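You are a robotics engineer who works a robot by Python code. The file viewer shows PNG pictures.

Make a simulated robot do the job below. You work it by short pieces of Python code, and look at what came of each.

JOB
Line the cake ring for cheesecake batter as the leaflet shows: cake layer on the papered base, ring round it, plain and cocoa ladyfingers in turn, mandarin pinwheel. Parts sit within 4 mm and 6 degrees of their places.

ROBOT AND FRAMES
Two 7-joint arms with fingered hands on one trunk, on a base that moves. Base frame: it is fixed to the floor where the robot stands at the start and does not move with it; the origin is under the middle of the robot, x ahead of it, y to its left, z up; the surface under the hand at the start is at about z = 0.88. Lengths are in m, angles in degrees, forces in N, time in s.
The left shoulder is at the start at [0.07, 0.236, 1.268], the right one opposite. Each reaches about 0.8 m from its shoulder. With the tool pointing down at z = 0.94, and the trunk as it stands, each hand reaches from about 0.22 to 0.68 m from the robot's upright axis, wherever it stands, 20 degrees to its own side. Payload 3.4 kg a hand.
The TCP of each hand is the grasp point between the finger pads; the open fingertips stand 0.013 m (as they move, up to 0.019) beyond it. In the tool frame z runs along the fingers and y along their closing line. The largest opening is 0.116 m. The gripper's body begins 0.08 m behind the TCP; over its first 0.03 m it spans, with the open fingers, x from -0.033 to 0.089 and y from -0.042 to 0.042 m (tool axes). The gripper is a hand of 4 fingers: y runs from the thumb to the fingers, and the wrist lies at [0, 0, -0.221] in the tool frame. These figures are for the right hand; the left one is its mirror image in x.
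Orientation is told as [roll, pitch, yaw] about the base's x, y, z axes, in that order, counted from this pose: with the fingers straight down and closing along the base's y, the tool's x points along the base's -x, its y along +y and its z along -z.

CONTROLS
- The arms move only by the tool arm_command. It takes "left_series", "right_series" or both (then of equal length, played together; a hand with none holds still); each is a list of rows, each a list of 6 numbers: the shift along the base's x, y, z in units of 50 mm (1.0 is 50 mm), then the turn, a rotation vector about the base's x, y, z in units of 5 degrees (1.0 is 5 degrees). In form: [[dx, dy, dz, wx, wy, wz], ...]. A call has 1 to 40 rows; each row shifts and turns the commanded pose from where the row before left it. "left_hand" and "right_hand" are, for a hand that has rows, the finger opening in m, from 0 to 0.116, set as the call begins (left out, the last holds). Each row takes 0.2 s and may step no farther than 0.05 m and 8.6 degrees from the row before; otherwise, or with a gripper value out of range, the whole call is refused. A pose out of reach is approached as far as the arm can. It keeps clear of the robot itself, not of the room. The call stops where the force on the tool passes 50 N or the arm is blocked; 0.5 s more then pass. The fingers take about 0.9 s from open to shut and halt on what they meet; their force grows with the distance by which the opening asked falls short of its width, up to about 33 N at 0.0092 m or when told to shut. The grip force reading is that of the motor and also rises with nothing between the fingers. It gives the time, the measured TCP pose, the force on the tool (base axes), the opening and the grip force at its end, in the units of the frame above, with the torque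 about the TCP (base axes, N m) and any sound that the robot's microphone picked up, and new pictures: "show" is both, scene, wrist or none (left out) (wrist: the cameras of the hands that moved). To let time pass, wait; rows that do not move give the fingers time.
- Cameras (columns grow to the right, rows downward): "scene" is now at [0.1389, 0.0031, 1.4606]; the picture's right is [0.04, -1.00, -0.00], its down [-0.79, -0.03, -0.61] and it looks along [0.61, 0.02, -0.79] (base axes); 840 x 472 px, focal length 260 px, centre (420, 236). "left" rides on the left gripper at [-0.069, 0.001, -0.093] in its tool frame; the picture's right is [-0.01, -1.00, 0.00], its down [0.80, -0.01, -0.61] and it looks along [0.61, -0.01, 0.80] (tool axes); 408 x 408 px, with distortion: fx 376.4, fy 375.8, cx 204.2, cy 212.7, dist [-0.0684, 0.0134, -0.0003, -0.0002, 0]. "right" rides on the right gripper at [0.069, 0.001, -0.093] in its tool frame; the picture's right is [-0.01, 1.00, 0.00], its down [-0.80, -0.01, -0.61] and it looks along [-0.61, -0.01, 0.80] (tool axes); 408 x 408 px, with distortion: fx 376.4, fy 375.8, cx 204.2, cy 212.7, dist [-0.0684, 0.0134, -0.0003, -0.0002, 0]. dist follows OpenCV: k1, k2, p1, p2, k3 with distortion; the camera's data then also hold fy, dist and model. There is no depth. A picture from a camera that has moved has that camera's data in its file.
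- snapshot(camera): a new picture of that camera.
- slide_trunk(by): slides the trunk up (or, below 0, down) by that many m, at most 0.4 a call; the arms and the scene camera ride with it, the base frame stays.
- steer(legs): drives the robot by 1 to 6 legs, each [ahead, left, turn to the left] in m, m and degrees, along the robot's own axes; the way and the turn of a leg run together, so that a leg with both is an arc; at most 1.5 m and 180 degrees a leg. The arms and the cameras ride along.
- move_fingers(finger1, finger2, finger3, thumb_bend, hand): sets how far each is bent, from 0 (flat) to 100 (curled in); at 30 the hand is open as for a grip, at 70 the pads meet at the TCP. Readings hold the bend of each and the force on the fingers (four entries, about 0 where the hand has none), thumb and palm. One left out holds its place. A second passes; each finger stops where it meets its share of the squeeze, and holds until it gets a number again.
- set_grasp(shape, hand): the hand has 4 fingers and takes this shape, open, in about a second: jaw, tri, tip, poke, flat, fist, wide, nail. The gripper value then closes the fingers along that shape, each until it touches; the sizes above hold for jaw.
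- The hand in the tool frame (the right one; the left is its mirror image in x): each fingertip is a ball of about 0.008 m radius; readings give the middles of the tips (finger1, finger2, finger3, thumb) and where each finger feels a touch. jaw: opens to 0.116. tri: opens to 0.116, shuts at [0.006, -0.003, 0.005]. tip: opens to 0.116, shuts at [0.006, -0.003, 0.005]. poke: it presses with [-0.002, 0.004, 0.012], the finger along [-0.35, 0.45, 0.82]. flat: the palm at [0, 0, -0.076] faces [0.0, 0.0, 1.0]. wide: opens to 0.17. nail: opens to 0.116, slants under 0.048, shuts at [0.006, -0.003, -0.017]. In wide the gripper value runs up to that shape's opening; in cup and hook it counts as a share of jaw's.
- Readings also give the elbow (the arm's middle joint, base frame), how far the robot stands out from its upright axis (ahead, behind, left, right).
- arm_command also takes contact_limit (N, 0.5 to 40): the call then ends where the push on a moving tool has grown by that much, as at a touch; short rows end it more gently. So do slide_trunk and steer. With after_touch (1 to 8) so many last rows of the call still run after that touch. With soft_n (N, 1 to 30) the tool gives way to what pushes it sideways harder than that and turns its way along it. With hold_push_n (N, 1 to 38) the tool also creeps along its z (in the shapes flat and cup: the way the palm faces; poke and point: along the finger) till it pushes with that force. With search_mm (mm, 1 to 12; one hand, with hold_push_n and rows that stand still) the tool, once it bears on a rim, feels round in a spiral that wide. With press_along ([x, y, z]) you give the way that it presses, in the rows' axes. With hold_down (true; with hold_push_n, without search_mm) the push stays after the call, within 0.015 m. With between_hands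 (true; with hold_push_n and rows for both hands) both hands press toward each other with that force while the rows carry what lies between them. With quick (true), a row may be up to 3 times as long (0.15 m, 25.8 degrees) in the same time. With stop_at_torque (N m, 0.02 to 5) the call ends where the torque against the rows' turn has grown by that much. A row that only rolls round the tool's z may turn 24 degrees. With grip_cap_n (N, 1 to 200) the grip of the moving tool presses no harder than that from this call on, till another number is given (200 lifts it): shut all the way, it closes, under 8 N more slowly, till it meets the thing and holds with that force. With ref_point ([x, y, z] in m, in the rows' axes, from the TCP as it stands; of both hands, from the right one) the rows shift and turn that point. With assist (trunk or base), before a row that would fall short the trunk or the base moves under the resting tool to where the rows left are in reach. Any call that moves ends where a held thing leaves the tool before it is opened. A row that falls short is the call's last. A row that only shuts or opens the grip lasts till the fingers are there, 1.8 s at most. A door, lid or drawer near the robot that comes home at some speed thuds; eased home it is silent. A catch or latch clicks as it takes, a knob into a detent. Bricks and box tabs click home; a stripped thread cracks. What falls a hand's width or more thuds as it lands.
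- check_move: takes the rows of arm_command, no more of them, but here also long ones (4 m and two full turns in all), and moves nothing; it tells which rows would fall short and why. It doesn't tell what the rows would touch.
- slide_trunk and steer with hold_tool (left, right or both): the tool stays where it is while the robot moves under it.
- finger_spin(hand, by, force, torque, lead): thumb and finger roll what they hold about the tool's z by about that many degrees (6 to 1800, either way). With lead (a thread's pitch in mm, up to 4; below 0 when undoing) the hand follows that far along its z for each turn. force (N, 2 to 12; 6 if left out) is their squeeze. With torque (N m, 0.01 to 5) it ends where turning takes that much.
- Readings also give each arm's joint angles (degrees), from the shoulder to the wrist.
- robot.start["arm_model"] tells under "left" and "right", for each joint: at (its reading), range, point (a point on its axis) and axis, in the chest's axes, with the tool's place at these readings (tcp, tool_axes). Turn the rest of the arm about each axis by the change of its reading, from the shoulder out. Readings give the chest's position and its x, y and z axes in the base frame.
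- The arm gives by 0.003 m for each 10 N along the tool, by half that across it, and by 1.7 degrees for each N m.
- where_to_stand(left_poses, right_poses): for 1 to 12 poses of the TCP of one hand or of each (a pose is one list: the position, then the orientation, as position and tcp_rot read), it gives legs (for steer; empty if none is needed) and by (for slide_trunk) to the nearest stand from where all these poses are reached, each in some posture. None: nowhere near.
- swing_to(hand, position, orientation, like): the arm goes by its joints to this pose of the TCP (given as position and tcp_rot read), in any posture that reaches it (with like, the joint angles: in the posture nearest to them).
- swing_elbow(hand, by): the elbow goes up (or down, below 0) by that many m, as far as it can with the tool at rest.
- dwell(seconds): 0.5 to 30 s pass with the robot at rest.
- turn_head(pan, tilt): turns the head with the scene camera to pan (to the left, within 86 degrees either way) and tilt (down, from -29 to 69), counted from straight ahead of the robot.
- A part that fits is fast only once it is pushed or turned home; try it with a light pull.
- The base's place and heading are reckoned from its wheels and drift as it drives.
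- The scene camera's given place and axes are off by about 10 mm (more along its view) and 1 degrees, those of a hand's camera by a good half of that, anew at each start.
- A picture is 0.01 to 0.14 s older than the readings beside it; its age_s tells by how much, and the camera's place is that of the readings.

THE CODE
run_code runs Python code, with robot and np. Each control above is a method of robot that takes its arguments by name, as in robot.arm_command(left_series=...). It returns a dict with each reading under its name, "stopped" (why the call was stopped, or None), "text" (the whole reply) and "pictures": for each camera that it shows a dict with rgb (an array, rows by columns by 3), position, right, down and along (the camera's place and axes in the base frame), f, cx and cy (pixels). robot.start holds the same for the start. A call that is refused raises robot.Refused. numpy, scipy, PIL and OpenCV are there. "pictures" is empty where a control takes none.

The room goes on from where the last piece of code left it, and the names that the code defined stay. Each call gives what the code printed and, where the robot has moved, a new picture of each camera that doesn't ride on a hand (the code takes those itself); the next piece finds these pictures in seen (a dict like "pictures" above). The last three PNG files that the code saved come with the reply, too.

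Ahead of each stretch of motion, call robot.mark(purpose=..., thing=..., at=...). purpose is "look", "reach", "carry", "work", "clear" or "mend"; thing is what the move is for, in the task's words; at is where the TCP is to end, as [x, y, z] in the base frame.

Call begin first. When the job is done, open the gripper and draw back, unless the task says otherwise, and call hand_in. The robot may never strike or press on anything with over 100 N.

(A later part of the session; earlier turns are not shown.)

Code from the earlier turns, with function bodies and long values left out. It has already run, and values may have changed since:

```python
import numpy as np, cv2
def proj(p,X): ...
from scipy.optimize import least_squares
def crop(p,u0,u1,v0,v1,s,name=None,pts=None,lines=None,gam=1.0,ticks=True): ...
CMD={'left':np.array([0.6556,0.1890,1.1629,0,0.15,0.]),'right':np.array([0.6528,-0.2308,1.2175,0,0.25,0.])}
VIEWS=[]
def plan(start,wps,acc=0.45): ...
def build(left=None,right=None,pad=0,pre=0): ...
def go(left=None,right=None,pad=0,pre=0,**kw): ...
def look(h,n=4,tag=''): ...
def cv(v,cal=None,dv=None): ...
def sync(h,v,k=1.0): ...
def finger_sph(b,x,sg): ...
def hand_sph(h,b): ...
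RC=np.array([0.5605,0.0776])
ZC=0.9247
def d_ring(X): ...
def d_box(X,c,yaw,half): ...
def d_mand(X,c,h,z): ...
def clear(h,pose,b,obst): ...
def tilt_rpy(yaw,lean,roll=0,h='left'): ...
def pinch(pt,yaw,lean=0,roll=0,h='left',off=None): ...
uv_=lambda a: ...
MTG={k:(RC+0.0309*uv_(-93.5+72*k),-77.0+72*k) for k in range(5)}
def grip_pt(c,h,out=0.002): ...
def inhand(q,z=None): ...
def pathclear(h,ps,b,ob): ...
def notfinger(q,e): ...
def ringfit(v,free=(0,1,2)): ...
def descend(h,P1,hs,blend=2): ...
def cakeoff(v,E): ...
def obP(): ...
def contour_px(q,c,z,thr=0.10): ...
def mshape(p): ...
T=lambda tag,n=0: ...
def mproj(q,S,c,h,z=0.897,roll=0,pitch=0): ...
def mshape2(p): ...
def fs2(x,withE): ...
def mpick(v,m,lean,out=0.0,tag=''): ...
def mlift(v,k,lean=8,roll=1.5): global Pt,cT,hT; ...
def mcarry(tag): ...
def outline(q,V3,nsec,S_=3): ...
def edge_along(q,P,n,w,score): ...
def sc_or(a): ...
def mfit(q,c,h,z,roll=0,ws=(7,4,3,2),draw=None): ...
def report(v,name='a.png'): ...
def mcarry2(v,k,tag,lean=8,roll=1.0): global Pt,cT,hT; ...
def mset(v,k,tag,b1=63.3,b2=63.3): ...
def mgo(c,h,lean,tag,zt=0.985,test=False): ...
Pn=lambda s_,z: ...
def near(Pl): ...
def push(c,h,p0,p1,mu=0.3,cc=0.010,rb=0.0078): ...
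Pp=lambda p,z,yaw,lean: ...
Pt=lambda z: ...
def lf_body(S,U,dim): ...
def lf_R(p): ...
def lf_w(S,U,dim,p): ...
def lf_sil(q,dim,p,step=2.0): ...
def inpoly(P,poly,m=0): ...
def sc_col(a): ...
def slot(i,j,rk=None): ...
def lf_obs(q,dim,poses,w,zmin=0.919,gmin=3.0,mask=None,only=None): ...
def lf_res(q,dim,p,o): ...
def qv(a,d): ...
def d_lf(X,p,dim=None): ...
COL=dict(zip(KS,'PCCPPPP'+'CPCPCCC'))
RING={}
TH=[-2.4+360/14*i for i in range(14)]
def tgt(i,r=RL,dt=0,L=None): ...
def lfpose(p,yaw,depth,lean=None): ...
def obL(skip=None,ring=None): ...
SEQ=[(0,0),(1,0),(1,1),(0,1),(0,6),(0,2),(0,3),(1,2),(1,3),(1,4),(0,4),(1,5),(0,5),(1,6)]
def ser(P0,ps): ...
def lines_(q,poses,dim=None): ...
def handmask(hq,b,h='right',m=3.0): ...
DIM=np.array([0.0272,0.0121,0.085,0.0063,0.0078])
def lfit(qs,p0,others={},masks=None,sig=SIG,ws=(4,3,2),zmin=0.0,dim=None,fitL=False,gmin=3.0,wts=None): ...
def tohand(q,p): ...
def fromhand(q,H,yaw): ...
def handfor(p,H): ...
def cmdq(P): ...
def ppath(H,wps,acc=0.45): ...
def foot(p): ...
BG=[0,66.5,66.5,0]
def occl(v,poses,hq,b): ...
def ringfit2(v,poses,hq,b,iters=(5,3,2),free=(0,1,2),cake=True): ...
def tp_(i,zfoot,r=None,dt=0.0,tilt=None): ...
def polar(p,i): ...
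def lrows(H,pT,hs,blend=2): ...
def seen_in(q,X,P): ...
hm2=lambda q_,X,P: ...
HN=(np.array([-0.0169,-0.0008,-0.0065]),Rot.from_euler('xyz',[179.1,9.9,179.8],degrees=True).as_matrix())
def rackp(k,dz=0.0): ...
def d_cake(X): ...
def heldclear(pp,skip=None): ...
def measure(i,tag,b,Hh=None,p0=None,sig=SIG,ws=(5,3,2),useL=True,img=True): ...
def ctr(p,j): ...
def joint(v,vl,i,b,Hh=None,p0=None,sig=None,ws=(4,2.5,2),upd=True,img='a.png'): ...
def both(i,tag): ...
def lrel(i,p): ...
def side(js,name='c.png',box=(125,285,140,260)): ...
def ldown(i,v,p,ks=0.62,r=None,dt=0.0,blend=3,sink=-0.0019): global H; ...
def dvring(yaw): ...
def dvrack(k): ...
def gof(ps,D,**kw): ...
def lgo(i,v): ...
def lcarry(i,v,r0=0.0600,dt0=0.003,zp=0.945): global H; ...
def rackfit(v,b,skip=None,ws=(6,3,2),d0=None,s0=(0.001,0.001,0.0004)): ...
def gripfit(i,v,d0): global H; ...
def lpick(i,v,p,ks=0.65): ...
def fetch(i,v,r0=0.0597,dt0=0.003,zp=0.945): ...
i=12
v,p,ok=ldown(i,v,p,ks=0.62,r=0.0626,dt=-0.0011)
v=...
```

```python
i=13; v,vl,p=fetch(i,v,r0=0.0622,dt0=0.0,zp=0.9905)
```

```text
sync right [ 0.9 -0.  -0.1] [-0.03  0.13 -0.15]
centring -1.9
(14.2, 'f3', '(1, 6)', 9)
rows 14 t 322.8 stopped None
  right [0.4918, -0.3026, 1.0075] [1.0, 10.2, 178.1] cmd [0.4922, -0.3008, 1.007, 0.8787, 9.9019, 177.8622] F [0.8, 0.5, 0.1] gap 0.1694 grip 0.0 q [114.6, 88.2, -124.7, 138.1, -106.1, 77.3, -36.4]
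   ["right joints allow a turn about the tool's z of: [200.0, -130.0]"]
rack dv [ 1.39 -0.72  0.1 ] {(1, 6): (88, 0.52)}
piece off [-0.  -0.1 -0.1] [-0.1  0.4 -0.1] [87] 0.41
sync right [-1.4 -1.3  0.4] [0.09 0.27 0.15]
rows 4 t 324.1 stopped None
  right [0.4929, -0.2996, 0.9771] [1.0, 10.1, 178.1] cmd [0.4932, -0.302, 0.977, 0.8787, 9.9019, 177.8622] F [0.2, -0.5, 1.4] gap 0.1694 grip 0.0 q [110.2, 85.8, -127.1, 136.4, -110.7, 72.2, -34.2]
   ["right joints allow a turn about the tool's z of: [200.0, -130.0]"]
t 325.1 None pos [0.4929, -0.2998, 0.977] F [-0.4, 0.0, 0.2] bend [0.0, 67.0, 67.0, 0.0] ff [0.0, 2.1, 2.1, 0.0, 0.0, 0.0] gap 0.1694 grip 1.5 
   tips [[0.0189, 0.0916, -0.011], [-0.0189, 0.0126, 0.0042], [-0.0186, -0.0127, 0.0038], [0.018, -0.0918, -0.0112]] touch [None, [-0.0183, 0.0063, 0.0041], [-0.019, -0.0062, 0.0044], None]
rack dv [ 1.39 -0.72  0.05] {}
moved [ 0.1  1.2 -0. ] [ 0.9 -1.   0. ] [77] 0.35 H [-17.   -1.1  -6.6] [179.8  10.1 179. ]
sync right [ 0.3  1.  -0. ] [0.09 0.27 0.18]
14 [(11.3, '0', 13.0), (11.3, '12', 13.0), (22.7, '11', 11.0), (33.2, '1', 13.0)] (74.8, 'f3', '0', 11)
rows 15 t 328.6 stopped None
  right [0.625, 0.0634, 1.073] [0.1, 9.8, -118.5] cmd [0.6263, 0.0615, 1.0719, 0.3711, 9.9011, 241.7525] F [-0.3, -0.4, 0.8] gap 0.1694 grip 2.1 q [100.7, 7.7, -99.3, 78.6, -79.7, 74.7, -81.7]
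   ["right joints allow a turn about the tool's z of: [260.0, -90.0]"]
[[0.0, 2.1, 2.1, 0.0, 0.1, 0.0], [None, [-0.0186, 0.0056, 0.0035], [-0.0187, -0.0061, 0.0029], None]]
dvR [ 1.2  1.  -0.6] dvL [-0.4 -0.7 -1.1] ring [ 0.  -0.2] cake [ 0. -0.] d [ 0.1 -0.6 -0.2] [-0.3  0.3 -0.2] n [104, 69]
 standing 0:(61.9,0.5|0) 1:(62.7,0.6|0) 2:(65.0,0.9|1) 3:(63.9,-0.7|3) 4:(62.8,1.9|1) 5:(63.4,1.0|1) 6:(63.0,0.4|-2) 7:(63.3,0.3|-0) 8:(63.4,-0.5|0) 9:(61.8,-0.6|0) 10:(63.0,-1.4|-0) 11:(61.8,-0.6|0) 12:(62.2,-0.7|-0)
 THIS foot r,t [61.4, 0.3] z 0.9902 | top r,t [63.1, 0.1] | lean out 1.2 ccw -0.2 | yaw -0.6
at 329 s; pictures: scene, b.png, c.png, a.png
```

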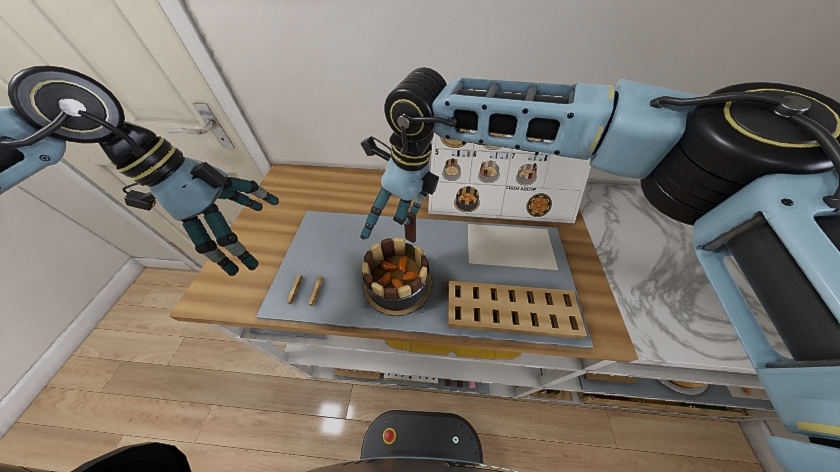

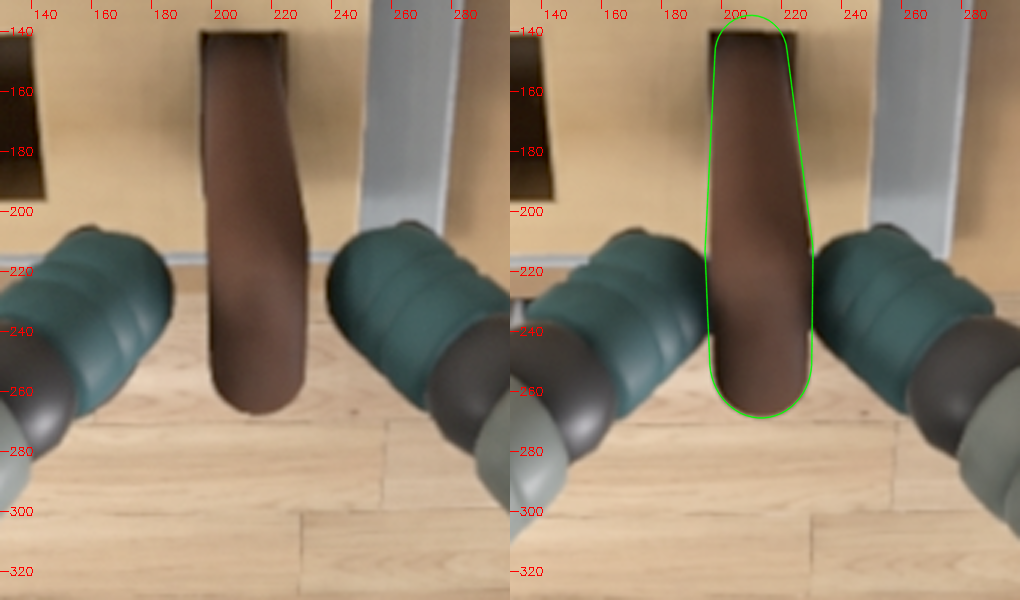

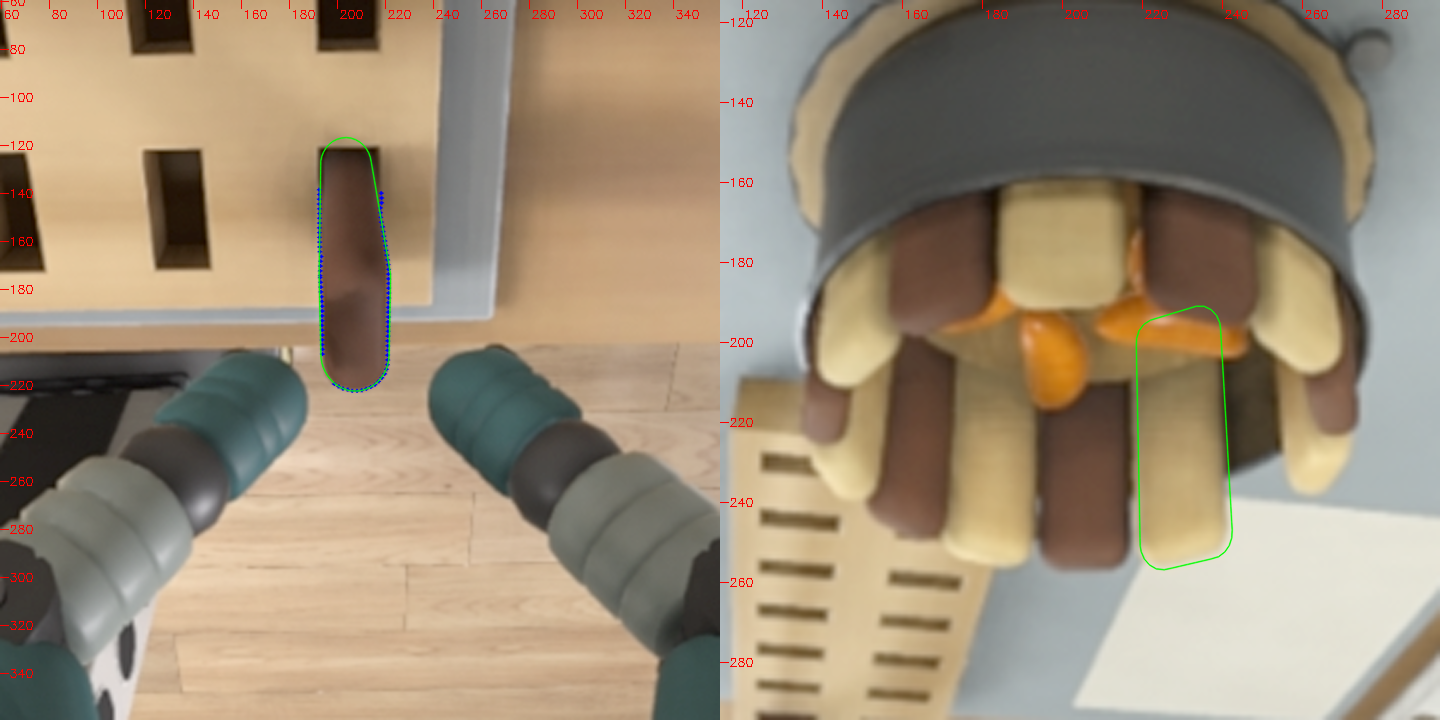

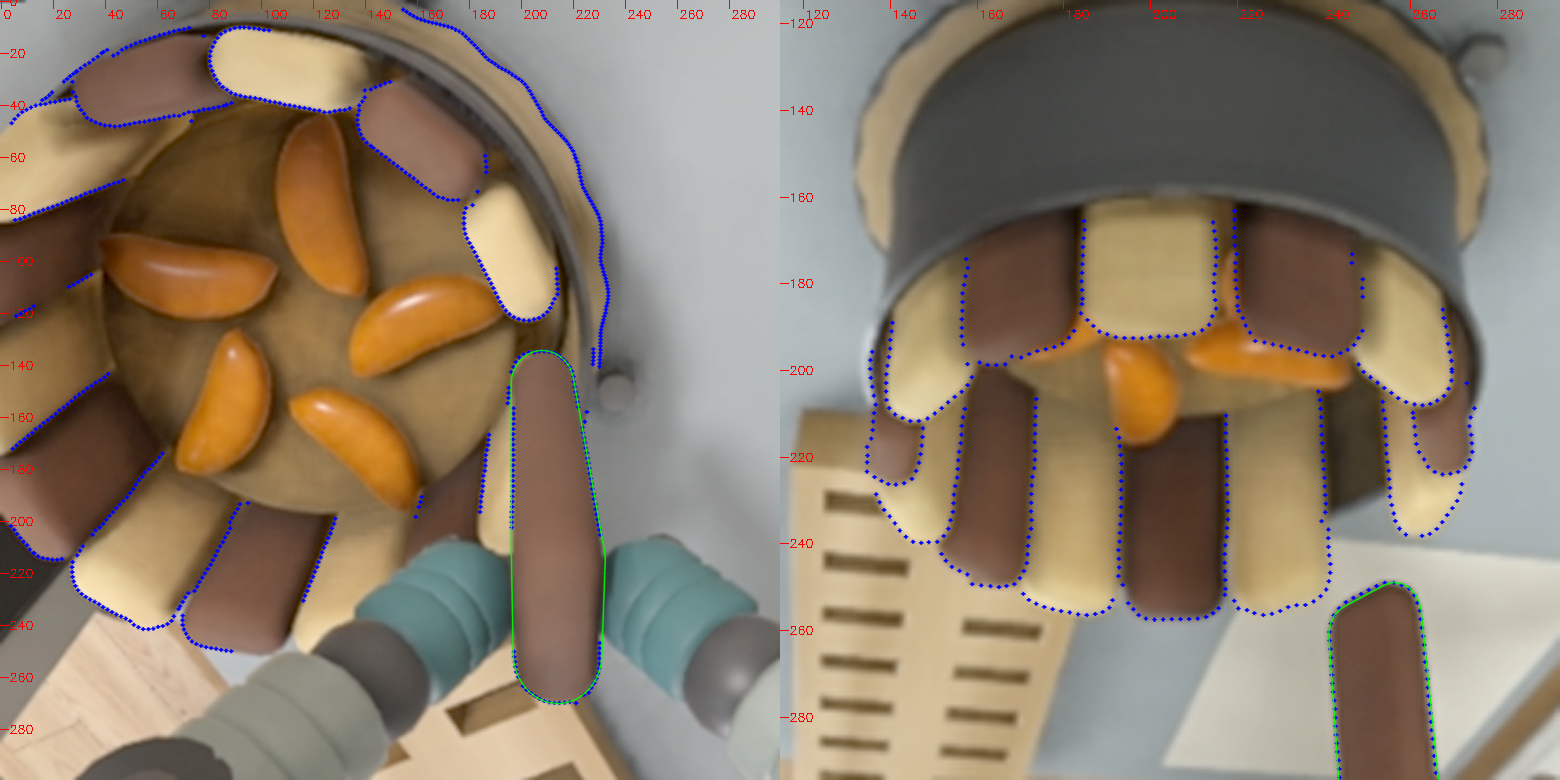

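```python
q=cv(v); H=tohand(q,p); sync('right',v,0.65)
pT=tp_(i,0.940,0.0624,-0.0001); top=fromhand(cmdq(CMD['right']),H,pT[3])[2]-pT[2]
r=go(right=lrows(H,pT,list(np.linspace(top,0,int(np.ceil(top/0.0049))+1)[1:]),2),contact_limit=1.5)
v,vl=both(i,'mid'); p=joint(v,vl,i,BG,H,sig=np.array([0.0004,0.0004,0.0003,1,0.8,0.5]),ws=(3,2))
```

```text
sync right [ 0.4  0.5 -0.2] [-0.35 -0.08 -0.33]
rows 11 t 331.4 stopped None
  right [0.6257, 0.0633, 1.0208] [1.0, 9.8, -117.8] cmd [0.625, 0.0639, 1.0215, 0.6898, 9.6776, 242.1261] F [-0.1, -0.5, 0.5] gap 0.1694 grip 1.9 q [96.3, 7.0, -102.8, 78.8, -84.0, 70.0, -81.1]
   ["right joints allow a turn about the tool's z of: [260.0, -90.0]"]
dvR [0.8 1.5 0.1] dvL [-0.2 -0.8 -1.2] ring [-0.1 -0. ] cake [0. 0.] d [-0.1 -0.2 -0. ] [-0.2 -0.3  0.2] n [79, 37]
 standing 0:(61.9,0.5|0) 1:(62.7,0.7|-0) 2:(65.0,0.9|1) 3:(63.8,-0.8|2) 4:(62.7,2.0|1) 5:(63.3,0.9|1) 6:(63.0,0.4|-2) 7:(63.2,0.3|-0) 8:(63.4,-0.5|0) 9:(61.6,-0.7|0) 10:(63.0,-1.4|-0) 11:(62.1,-0.7|0) 12:(62.0,-0.8|-0)
 THIS foot r,t [63.9, 0.0] z 0.9398 | top r,t [63.8, 0.2] | lean out -0.1 ccw 0.1 | yaw -0.2
at 331 s; pictures: scene, a.png
```

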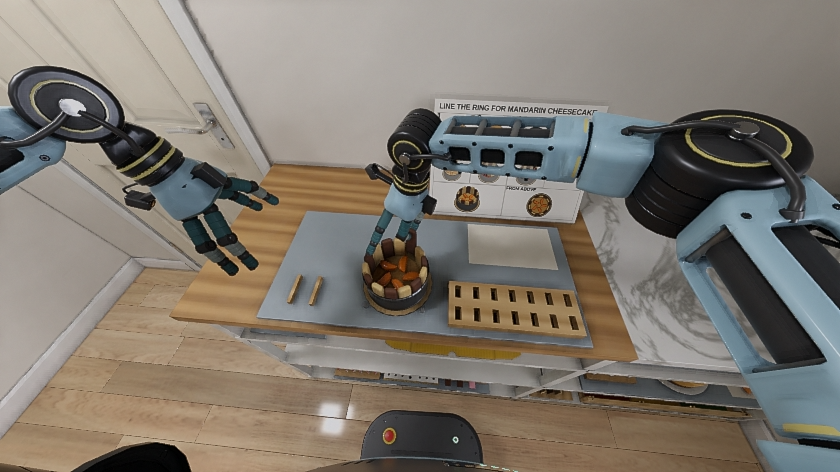

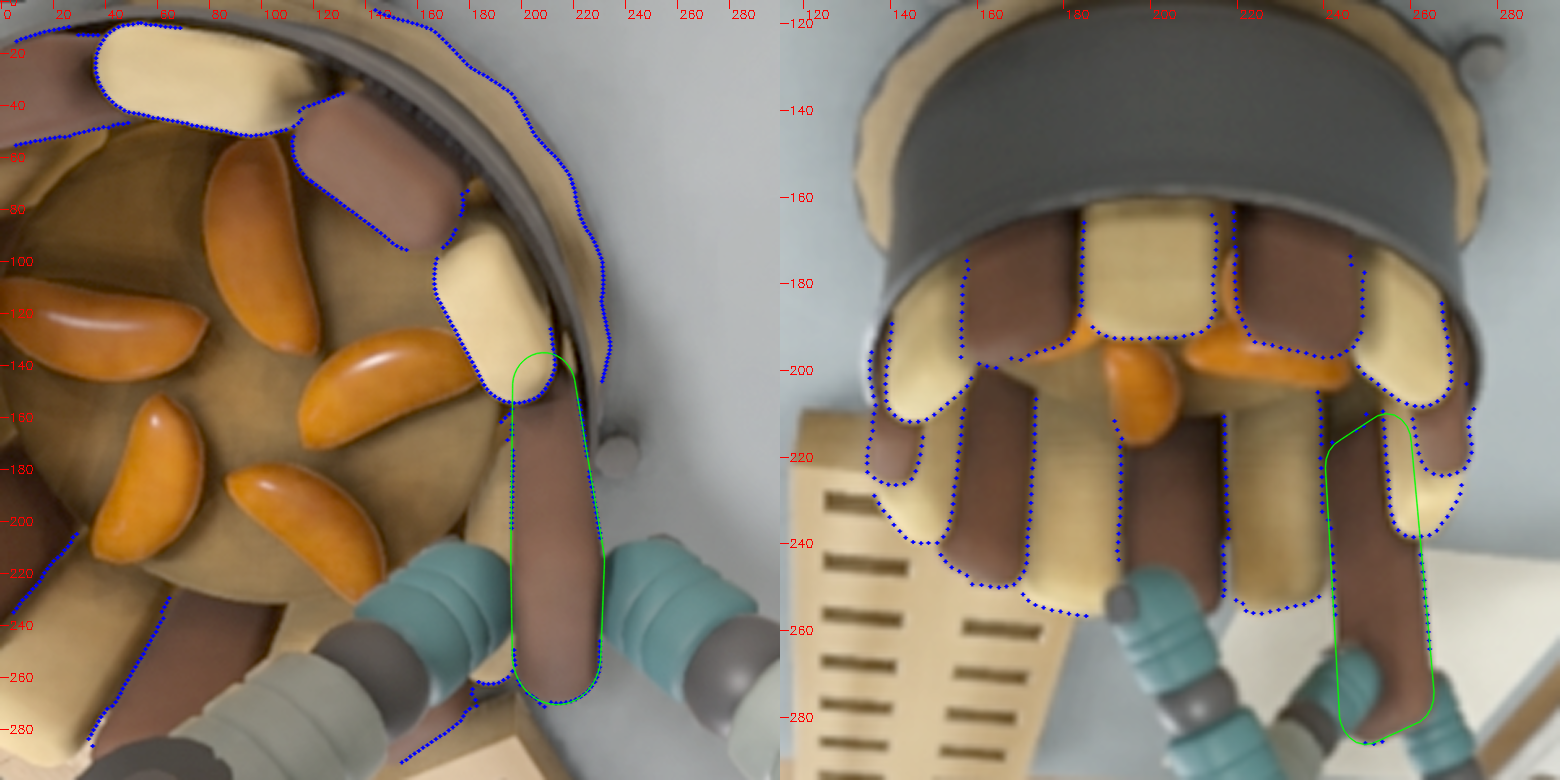

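```python
v,p,ok=ldown(i,v,p,ks=0.65,r=0.0624,dt=-0.0001,blend=2)
if ok: v=lrel(i,p)
```

```text
H [-17.5  -0.7  -7. ] [ 179.2    9.9 -179.7]
sync right [ 1.  -0.  -0.1] [ 0.26  0.11 -0.03]
rows 11 t 334.5 stopped stopped in row 11 (right hand): the force on the tool changed by as much as was asked; the commanded pose now lies on the row's line, as far along as the tool got
  right [0.6235, 0.0634, 0.979] [0.4, 9.7, -117.9] cmd [0.6235, 0.0634, 0.979, 0.4, 9.7, 242.1] F [0.3, 0.8, 0.2] gap 0.1694 grip 2.2 q [92.0, 6.3, -105.2, 77.3, -86.6, 66.1, -81.4]
   ["right joints allow a turn about the tool's z of: [250.0, -90.0]", "stopped in row 11 (right hand): the force on the tool changed by as much as was asked; the commanded pose now lies on the row's line, as far along as the tool got"]
[[0.0, 2.4, 2.4, 0.0, 0.0, 0.0], [None, [-0.0188, 0.0065, 0.0031], [-0.0183, -0.0059, 0.003], None]]
dvR [1.5 1.8 0.1] dvL [-0.3 -0.8 -1.1] ring [-0. -0.] cake [ 0. -0.] d [ 0.1 -0.1  0.1] [-0.8 -0.1 -0. ] n [39, 9]
 standing 0:(61.9,0.6|0) 1:(62.7,0.9|0) 2:(65.1,0.8|1) 3:(63.8,-0.8|2) 4:(62.6,2.0|1) 5:(63.3,1.0|1) 6:(62.9,0.5|-2) 7:(63.1,0.2|-0) 8:(63.4,-0.5|0) 9:(61.6,-0.8|0) 10:(63.0,-1.4|-0) 11:(62.0,-0.9|0) 12:(62.4,-0.8|-0)
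 THIS foot r,t [62.2, -0.7] z 0.8976 | top r,t [62.9, -0.5] | lean out 0.4 ccw 0.1 | yaw -1.0
err [-0.2 -0.6 -0.2] ok True
t 335.5 None pos [0.6234, 0.0634, 0.9791] F [-0.5, -0.8, -0.4] bend [0.0, 64.0, 64.0, 0.0] ff [0.1, 0.0, 0.0, 0.1, 0.1, 0.1] gap 0.1694 grip 0.0 
   tips [[0.0189, 0.0916, -0.011], [-0.0189, 0.0168, 0.0052], [-0.0181, -0.0174, 0.004], [0.018, -0.0918, -0.0112]] touch None
lean search (np.float32(15.897989), np.float64(0.25))
dvR [1.5 1.8 0. ] dvL [-0.3 -0.7 -1.1] ring [ 0.  -0.1] cake [-0. -0.] d [-0.2  0.2 -0. ] [0.3 0.1 0. ] n [59, 12]
 standing 0:(61.9,0.6|1) 1:(62.7,0.8|0) 2:(65.1,0.7|1) 3:(63.7,-0.8|2) 4:(62.5,2.0|1) 5:(63.3,1.0|1) 6:(62.9,0.5|-2) 7:(63.1,0.2|-0) 8:(63.4,-0.5|0) 9:(61.4,-1.1|0) 10:(63.0,-1.4|-0) 11:(61.9,-1.0|0) 12:(62.4,-0.9|-1)
 THIS foot r,t [61.9, -0.4] z 0.8978 | top r,t [62.4, -0.4] | lean out 0.4 ccw 0.0 | yaw -0.6
at 336 s; pictures: scene, b.png, c.png
```

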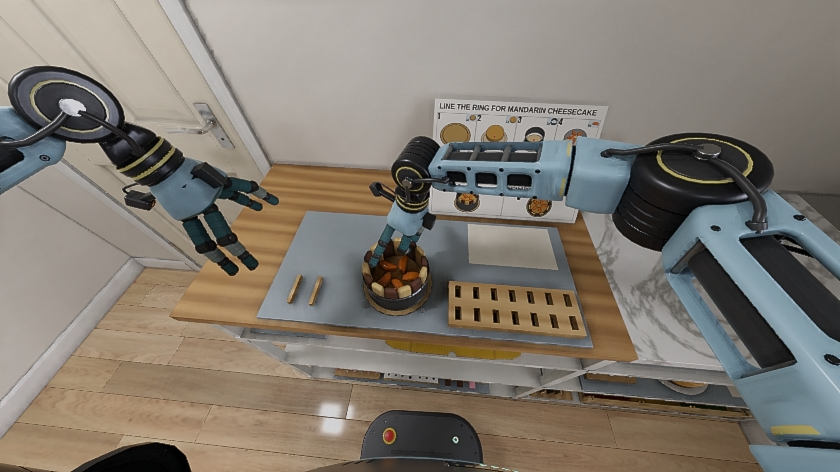

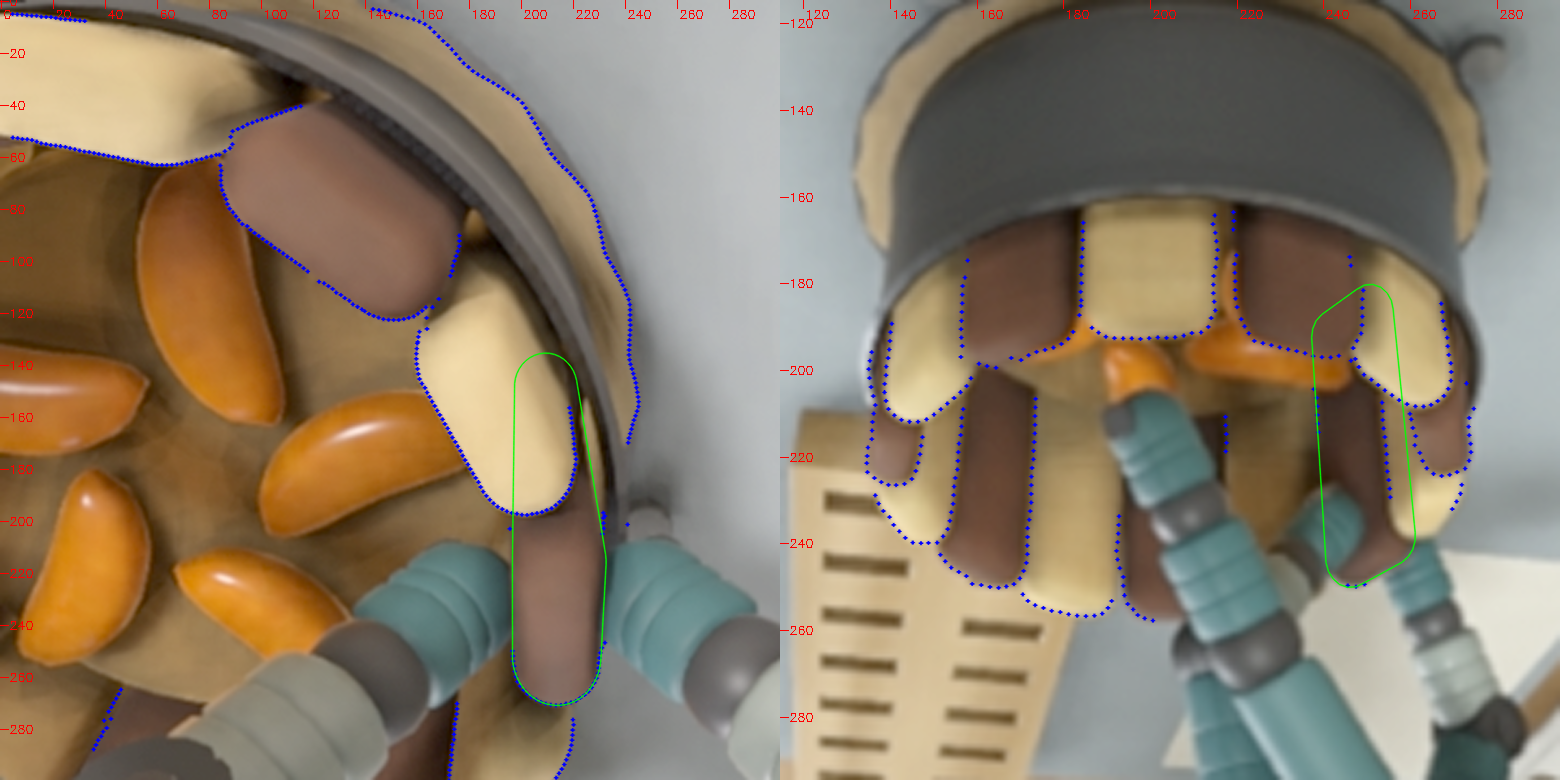

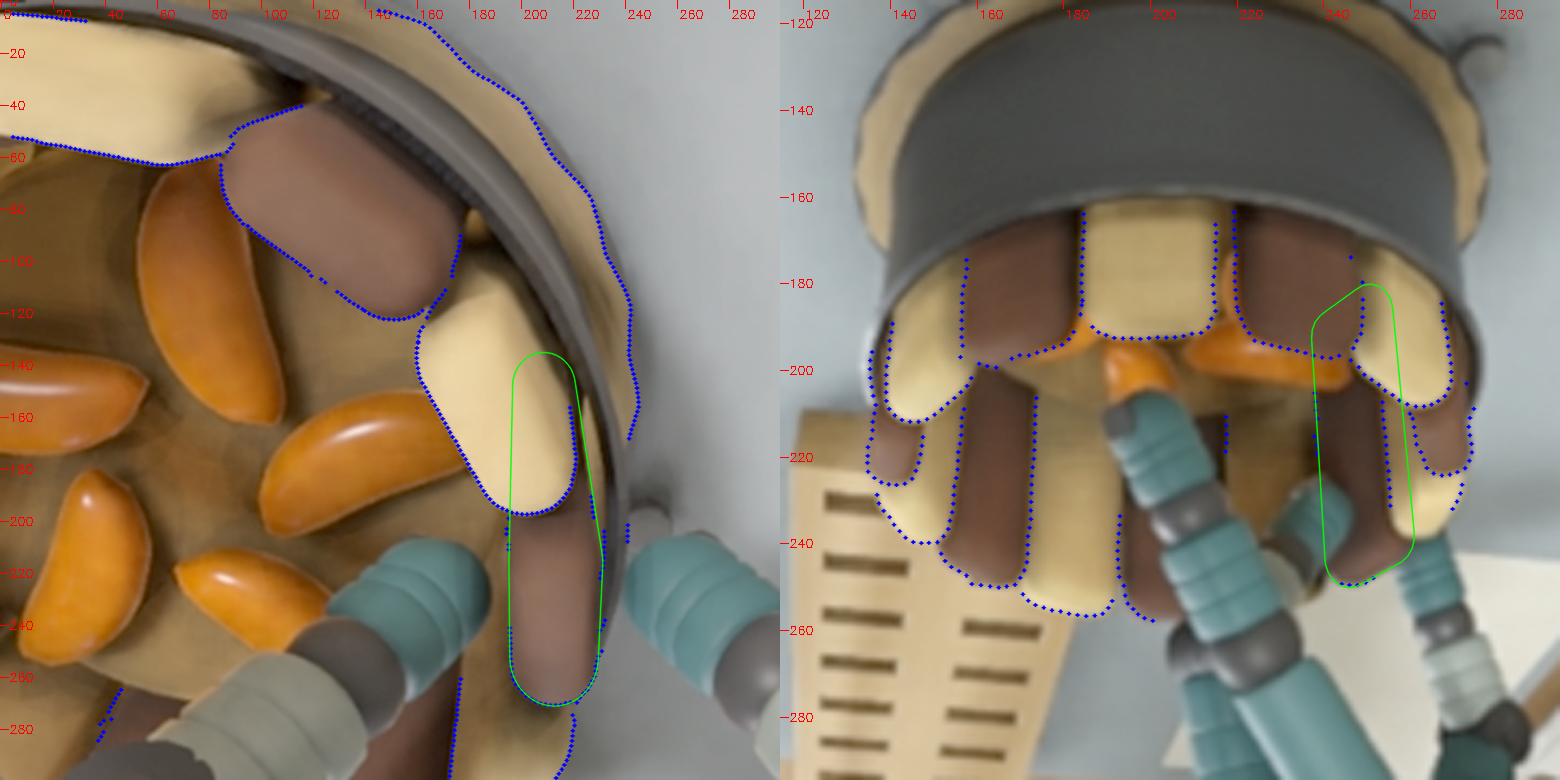

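```python
vlast=v; sync('right',v,0.8); p0=fromhand(cmdq(CMD['right']),HN,CMD['right'][5])
r_=uv_(TH[13]); sh=np.clip((RING[13][:2]-p0[:2])@r_,-0.002,0.002); p0[:2]+=0.8*sh*r_; print(sh)
up=lambda p_,dz:p_+[0,0,dz,0,0,0]
ps,pp=ppath(HN,[(up(p0,0.004),0.005,0),(up(p0,0.018),0.011,0),(up(p0,0.06),0.028)])
REST=np.array([0.47,-0.19,1.14,0,5,200.0])
ps2=plan(ps[-1],[(ps[-1]+[-0.01,-0.02,0.06,0,0,-4],0.04,0.035),(REST,0.044)])
_,a=build(right=np.r_[ps,ps2]); t=robot.check_move(**a)['text']; print(t[:80]); assert t.startswith('every')
print(pathclear('right',ps2,[20,30,30,20],obL()))
robot.mark(purpose="clear",thing="cocoa ladyfinger",at=[float(x) for x in REST[:3]])
r=go(right=ps); r=go(right=ps2,right_hand=0.116,grip_cap_n=200); print(r['right_bend'],r['right_shape'],r['right_finger_gap'])
vl=look('left',n=6,tag='final'); vs=look('scene',n=6,tag='final'); v=look('right',tag='final')
E=ringfit2(vl,list(RING.values()),cv(v),[30]*4); ql=cv(vl); print('cake',cakeoff(vl,E))
for j in range(14):
    pj,inf=lfit([ql],RING[j],others={a_:b_ for a_,b_ in RING.items() if a_!=j},masks=[seen_in],sig=np.array([0.001,0.001,0.0004,1,0.7,0.7]),ws=(3,2)); print(j,COL[SEQ[j]],polar(pj,j),inf['n'],inf['med'])
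crop(ql,115,295,90,280,5,'a.png',gam=0.75)
crop(vs,345,450,225,325,9,'b.png',gam=0.8)
```

```text
sync right [1.3 0.5 0. ] [-0.08  0.05 -0.07]
-4.407538637115382e-05
every row is in reach
right fingertips at the last pose, as now bent (base frame
(69.2, 'th', '3', 0)
rows 5 t 337.1 stopped None
  right [0.6256, 0.0636, 1.0384] [0.4, 9.7, -117.9] cmd [0.6245, 0.0638, 1.039, 0.3338, 9.7392, 242.0429] F [0.0, 0.1, -0.5] gap 0.1694 grip 0.0 q [97.2, 7.5, -100.9, 78.7, -82.8, 71.9, -81.9]
   ["right joints allow a turn about the tool's z of: [260.0, -90.0]"]
rows 10 t 339.6 stopped None
  right [0.4708, -0.1918, 1.1396] [-0.1, 5.2, -159.5] cmd [0.47, -0.19, 1.14, 0.0, 5.0, 200.0] F [0.5, -0.2, 0.5] gap 0.1161 grip 0.0 q [117.3, 66.1, -97.2, 136.3, -73.6, 90.9, -40.4]
   ["right joints allow a turn about the tool's z of: [210.0, -130.0]"]
[30.0, 30.0, 30.0, 24.0] wide 0.1161
dv [-0.33 -0.78 -1.15] n [9, 0, 276] med 0.12
Traceback (most recent call last):
  File "code52", line 4, in <lambda>
    s=least_squares(lambda d:fres(q,F['C'],x+[d[0],d[1],0,0],E[1]),[0,0],x_scale=0.001,loss='soft_l1',f_scale=0.4); return np.round(s.x*1000,2)
                             ~~~~^^^^^^^^^^^^^^^^^^^^^^^^^^^^^^^^^
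  File "code12", line 37, in fres
    n=len(uv); X=onz(q,np.r_[uv,uv+[0.5,0],uv+[0,0.5]],x[2])[:,:2]-x[:2]
                 ~~~^^^^^^^^^^^^^^^^^^^^^^^^^^^^^^^^^^^^^^^^
  File "code3", line 24, in onz
    v=ray(p,uv); t=(z-p['position'][2])/v[:,2]
  File "code3", line 20, in ray
    n=cv2.undistortPoints(uv,K,d).reshape(-1,2)
      ~~~~~~~~~~~~~~~~~~~^^^^^^^^
cv2.error: OpenCV(4.12.0) /io/opencv/modules/calib3d/src/undistort.dispatch.cpp:347: error: (-215:Assertion failed) CV_IS_MAT(_src) && CV_IS_MAT(_dst) && (_src->rows == 1 || _src->cols == 1) && (_dst->rows == 1 || _dst->cols == 1) && _src->cols + _src->rows - 1 == _dst->rows + _dst->cols - 1 && (CV_MAT_TYPE(_src->type) == CV_32FC2 || CV_MAT_TYPE(_src->type) == CV_64FC2) && (CV_MAT_TYPE(_dst->type) == CV_32FC2 || CV_MAT_TYPE(_dst->type) == CV_64FC2) in function 'cvUndistortPointsInternal'
at 340 s; pictures: scene
```

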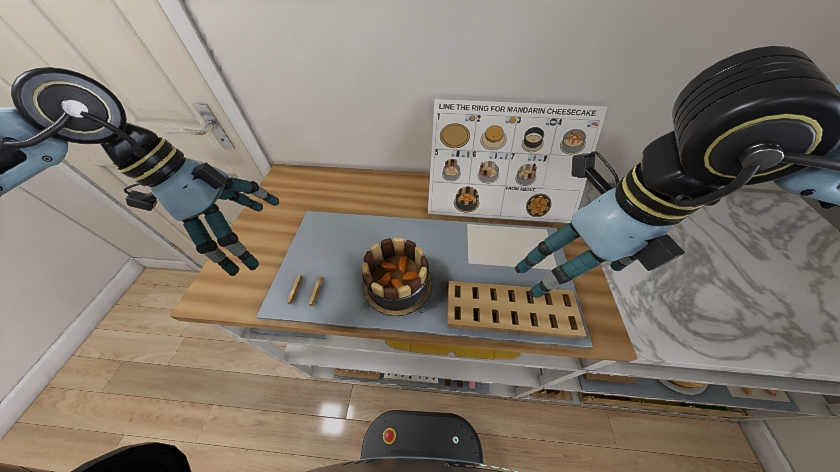

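```python
ql=cv(vl)
for j in range(14):
    pj,inf=lfit([ql],RING[j],others={a_:b_ for a_,b_ in RING.items() if a_!=j},masks=[seen_in],sig=np.array([0.001,0.001,0.0004,1,0.7,0.7]),ws=(3,2))
    c=pj[:3]-lf_R(pj)[:,2]*DIM[2]/2; e=c[:2]-(RC+0.0622*uv_(TH[j]))
    print(j,COL[SEQ[j]],'centre off %.1f mm'%(np.linalg.norm(e)*1000),polar(pj,j),inf['n'],inf['med'])
vo=[w for w in VIEWS if w['tag']=='L13_over' and w['hand']=='right'][-1]; qo=cv(vo); dr=[]
for w in [vo]+[w for w in VIEWS if w['tag'] in('L13_mid','L13_rel') and w['hand']=='right']:
    q_=cv(w); o=[]
    for j in range(5):
        m=mfit(q_,*MTG[j],ZC+0.0068); o.append('%d:(%.1f,%.1f|%.0f n%d)'%(j,*((m['c']-MTG[j][0])*1000),(m['h']-MTG[j][1]+180)%360-180,m['n']))
    print(w['tag'],' '.join(o))
crop(ql,115,295,90,280,5,'a.png',gam=0.75)
crop(vs,345,450,225,325,9,'b.png',gam=0.8)
crop(vs,420,620,90,230,6,'c.png',gam=0.9)
```

```text
0 P centre off 0.9 mm foot r,t [61.6, 0.3] z 0.8979 | top r,t [61.8, 0.4] | lean out 0.1 ccw 0.0 | yaw 0.3 [27] 0.19
1 C centre off 1.4 mm foot r,t [62.8, 1.0] z 0.8977 | top r,t [62.7, 0.9] | lean out -0.0 ccw -0.0 | yaw 0.1 [19] 0.1
2 P centre off 1.8 mm foot r,t [62.3, 0.8] z 0.8979 | top r,t [64.8, 0.8] | lean out 1.7 ccw -0.0 | yaw 1.2 [24] 0.33
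3 C centre off 1.3 mm foot r,t [62.6, -0.9] z 0.8978 | top r,t [63.5, -1.0] | lean out 0.6 ccw -0.1 | yaw 2.0 [35] 0.18
4 P centre off 2.2 mm foot r,t [62.3, 2.1] z 0.8979 | top r,t [62.3, 2.0] | lean out -0.0 ccw -0.0 | yaw 0.7 [42] 0.15
5 C centre off 1.3 mm foot r,t [61.7, 1.2] z 0.8978 | top r,t [63.2, 1.1] | lean out 1.0 ccw -0.0 | yaw 0.8 [24] 0.11
6 P centre off 0.6 mm foot r,t [60.6, 0.8] z 0.8978 | top r,t [62.9, 0.7] | lean out 1.5 ccw -0.1 | yaw -2.0 [25] 0.17
7 C centre off 0.6 mm foot r,t [61.9, -0.1] z 0.8977 | top r,t [63.0, -0.0] | lean out 0.8 ccw 0.0 | yaw -0.1 [25] 0.21
8 P centre off 0.8 mm foot r,t [61.3, -0.4] z 0.8978 | top r,t [63.5, -0.4] | lean out 1.4 ccw -0.1 | yaw 0.7 [27] 0.12
9 C centre off 1.3 mm foot r,t [61.7, -0.7] z 0.8979 | top r,t [61.5, -0.9] | lean out -0.1 ccw -0.1 | yaw 0.0 [33] 0.13
10 P centre off 1.8 mm foot r,t [62.4, -1.8] z 0.8978 | top r,t [63.0, -1.2] | lean out 0.4 ccw 0.4 | yaw -0.4 [34] 0.19
11 C centre off 1.2 mm foot r,t [61.7, -0.7] z 0.8977 | top r,t [61.6, -0.7] | lean out -0.1 ccw -0.0 | yaw 0.3 [13] 0.2
12 P centre off 1.3 mm foot r,t [62.7, -1.2] z 0.8978 | top r,t [62.3, -1.4] | lean out -0.3 ccw -0.2 | yaw -0.7 [35] 0.2
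13 C centre off 0.6 mm foot r,t [61.8, -0.3] z 0.8978 | top r,t [62.2, -0.5] | lean out 0.3 ccw -0.1 | yaw -0.7 [35] 0.2
L13_over 0:(-1.4,-1.9|2 n126) 1:(-1.2,-0.5|-1 n135) 2:(1.1,-0.7|5 n104) 3:(-0.7,-0.6|6 n87) 4:(-1.3,0.3|0 n103)
L13_mid 0:(-1.5,-1.3|3 n92) 1:(-0.8,-0.5|-0 n106) 2:(0.9,-1.0|5 n98) 3:(-1.3,-0.3|3 n77) 4:(-1.2,0.2|0 n108)
L13_rel 0:(-1.2,-0.9|5 n57) 1:(-0.6,-0.4|-2 n92) 2:(0.4,-2.0|4 n99) 3:(-1.4,-0.4|5 n50) 4:(-1.1,0.1|-1 n125)
at 340 s; pictures: a.png, b.png, c.png
```

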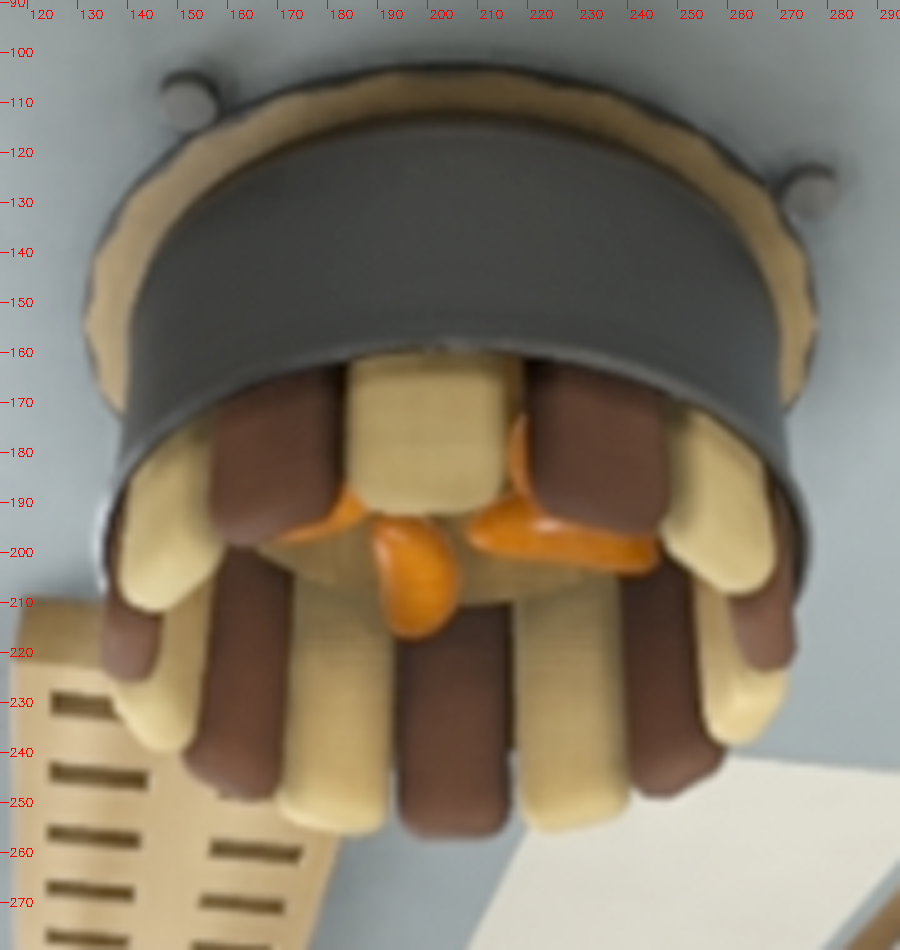

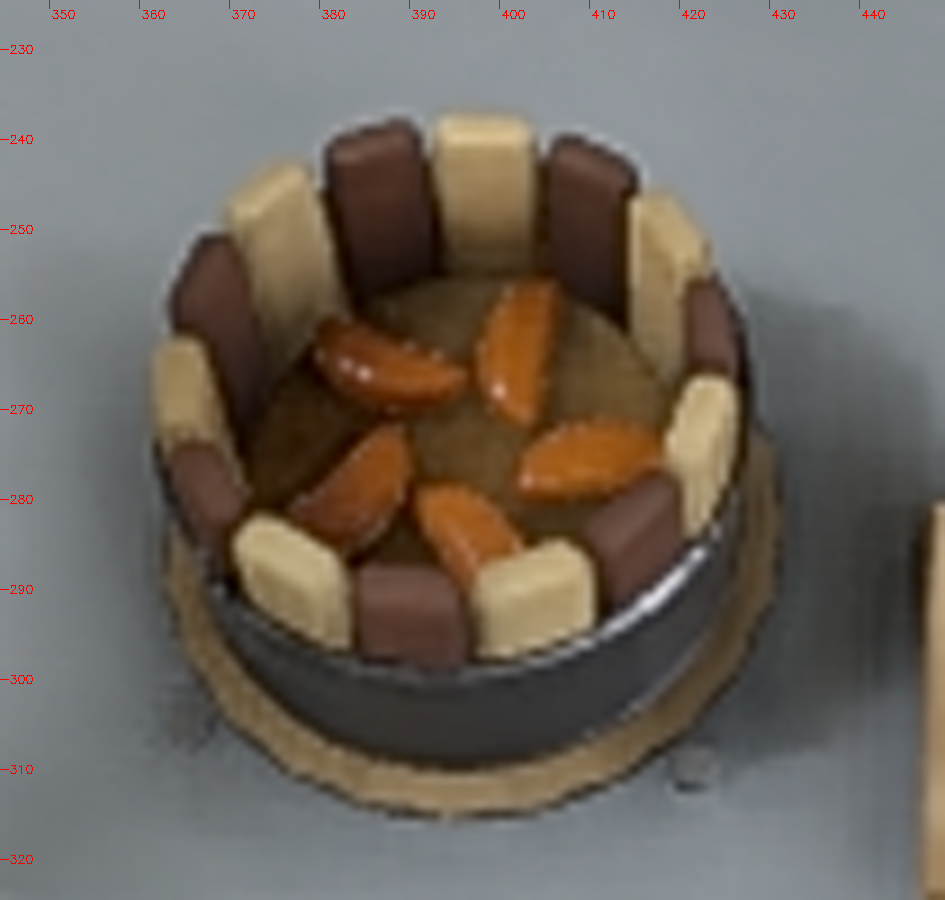

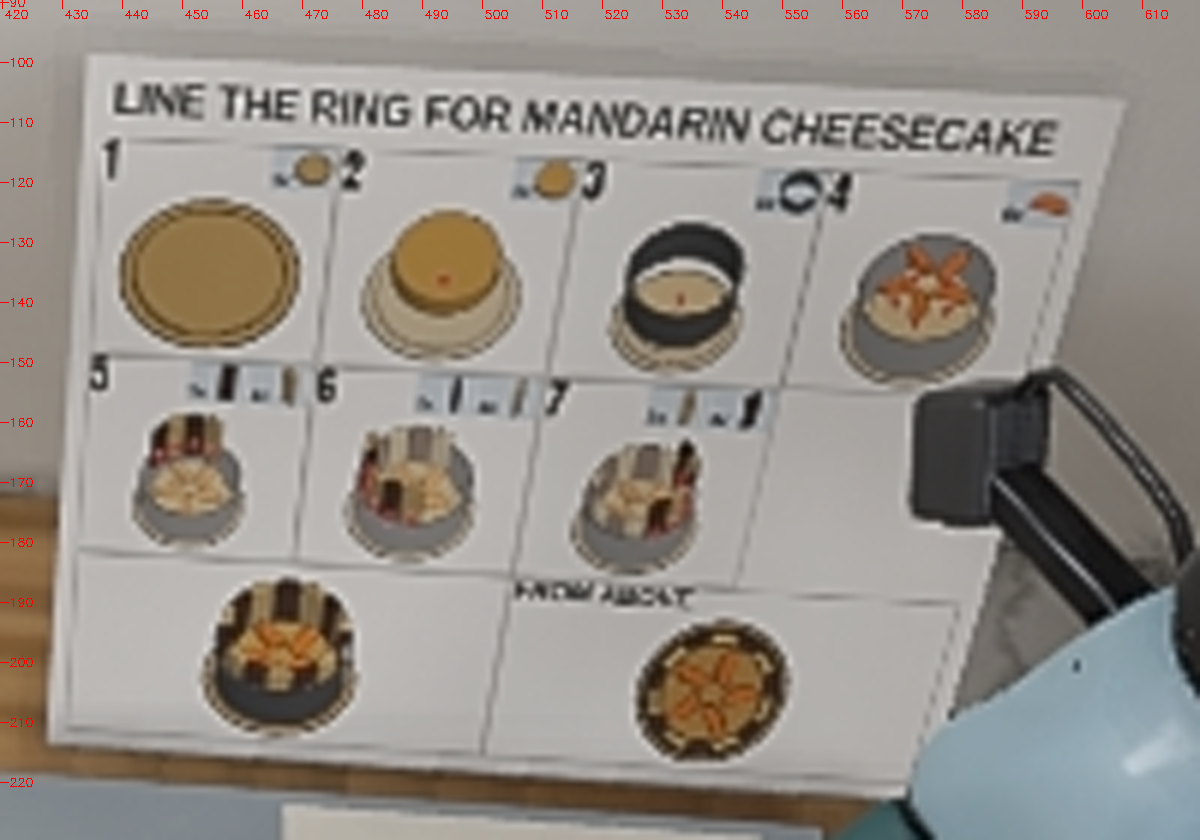

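```python
R_=[]
for w in VIEWS:
    if w['hand']=='right' and w['tag'][:1]=='L' and w['tag'].split('_')[-1] in('over','mid','down'):
        q_=cv(w); o=[]
        for j in range(5):
            u=proj(q_,np.r_[MTG[j][0],ZC+0.007])
            if not(25<u[0]<383 and 25<u[1]<383): o.append('%d: -'%j+' '*17); continue
            m=mfit(q_,*MTG[j],ZC+0.0068); d=q_['position']-np.r_[MTG[j][0],ZC+0.007]; t=d[:2]/d[2]; a,b=t@uv_(MTG[j][1]),t@uv_(MTG[j][1]+90)
            e=(m['h']-MTG[j][1]+180)%360-180; R_.append((j,a,b,e,*((m['c']-MTG[j][0])*1000),m['n'],w['i']))
            o.append('%d:%5.1f (%.2f,%.2f)n%3d'%(j,e,a,b,m['n']))
        if w['tag'].endswith('over'): print('%-9s'%w['tag'],' '.join(o))
R_=np.array(R_); g=R_[R_[:,6]>=85]
A=np.c_[np.eye(5)[g[:,0].astype(int)],g[:,1],g[:,2],g[:,1]*g[:,2]]
s=least_squares(lambda x:A@x-g[:,3],np.zeros(8),loss='soft_l1',f_scale=1.0); print(len(g),'heading errors',np.round(s.x[:5],1),'view terms',np.round(s.x[5:],1),'rms',np.round(np.std(s.fun),2))
for j in range(5): print(j,np.round(np.median(g[g[:,0]==j][:,3:6],0),1),(g[:,0]==j).sum())
```

```text
L0_over   0:  0.3 (0.24,0.22)n131 1: -0.1 (0.15,-0.26)n 95 2:  3.8 (-0.33,-0.32)n105 3:  1.1 (-0.54,0.11)n123 4:  3.0 (-0.19,0.45)n121
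L1_over   0:  1.1 (0.10,0.41)n113 1: -0.4 (0.28,-0.07)n110 2:  1.8 (-0.13,-0.40)n111 3:  2.6 (-0.56,-0.11)n137 4:  2.2 (-0.42,0.39)n122
L2_over   0:  1.4 (-0.08,0.50)n116 1: -0.3 (0.31,0.12)n101 2:  4.1 (0.07,-0.37)n118 3:  3.4 (-0.47,-0.29)n 73 4:  1.6 (-0.56,0.25)n106
L3_over   0:  0.6 (-0.28,0.46)n115 1:  0.8 (0.21,0.30)n109 2:  3.9 (0.21,-0.22)n111 3:  2.8 (-0.28,-0.38)n 90 4:  0.2 (-0.59,0.04)n128
L4_over   0:  0.5 (-0.46,0.36)n104 1:  1.8 (0.06,0.44)n108 2:  2.2 (0.30,-0.03)n111 3:  2.4 (-0.08,-0.40)n119 4: -0.2 (-0.55,-0.16)n104
L5_over   0:  0.8 (-0.58,0.21)n116 1:  1.6 (-0.13,0.50)n121 2:  2.0 (0.29,0.17)n134 3:  3.4 (0.10,-0.34)n 52 4:  3.2 (-0.44,-0.31)n 68
L6_over   0:  0.4 (-0.62,0.00)n139 1:  0.6 (-0.33,0.48)n110 2:  1.5 (0.21,0.35)n110 3: -0.8 (0.26,-0.20)n 78 4:  2.6 (-0.25,-0.41)n 93
L7_over   0: -0.4 (0.11,-0.32)n114 1:  2.4 (-0.41,-0.32)n102 2:  1.5 (-0.57,0.19)n106 3:  3.2 (-0.14,0.49)n 82 4:  2.7 (0.28,0.18)n113
L8_over   0:  0.3 (0.24,-0.17)n112 1:  1.0 (-0.23,-0.39)n 99 2:  2.4 (-0.58,-0.01)n103 3:  3.8 (-0.34,0.44)n 89 4:  1.7 (0.17,0.35)n117
L9_over   0:  0.1 (0.29,0.02)n127 1: -0.1 (-0.04,-0.38)n107 2:  2.3 (-0.52,-0.19)n120 3:  2.3 (-0.49,0.32)n108 4:  2.8 (0.01,0.45)n115
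L10_over  0:  0.9 (0.26,0.21)n125 1: -0.0 (0.14,-0.29)n 92 2:  3.1 (-0.38,-0.33)n115 3:  7.7 (-0.58,0.15)n 99 4:  2.9 (-0.18,0.48)n 91
L11_over  0:  2.2 (0.15,0.37)n128 1: -0.4 (0.26,-0.14)n106 2:  2.1 (-0.20,-0.40)n104 3:  7.1 (-0.58,-0.04)n141 4:  0.3 (-0.37,0.43)n110
L12_over  0:  3.3 (-0.02,0.48)n103 1: -0.2 (0.31,0.06)n102 2:  1.7 (0.01,-0.38)n128 3:  2.9 (-0.51,-0.23)n103 4:  0.1 (-0.52,0.30)n112
L13_over  0:  2.3 (-0.17,0.40)n126 1: -0.5 (0.21,0.19)n135 2:  4.9 (0.13,-0.23)n104 3:  6.2 (-0.30,-0.29)n 87 4:  0.4 (-0.48,0.10)n103
110 heading errors [0.9 0.2 2.4 3.5 1.8] view terms [0.2 0.8 4.8] rms 1.22
0 [ 0.9 -1.4 -1.7] 23
1 [ 0.1 -1.  -0.5] 25
2 [ 2.2  1.  -0.9] 22
3 [ 3.1 -1.  -0.2] 18
4 [ 1.9 -0.5  0.8] 22
at 340 s; pictures: none, as the robot has not moved
```

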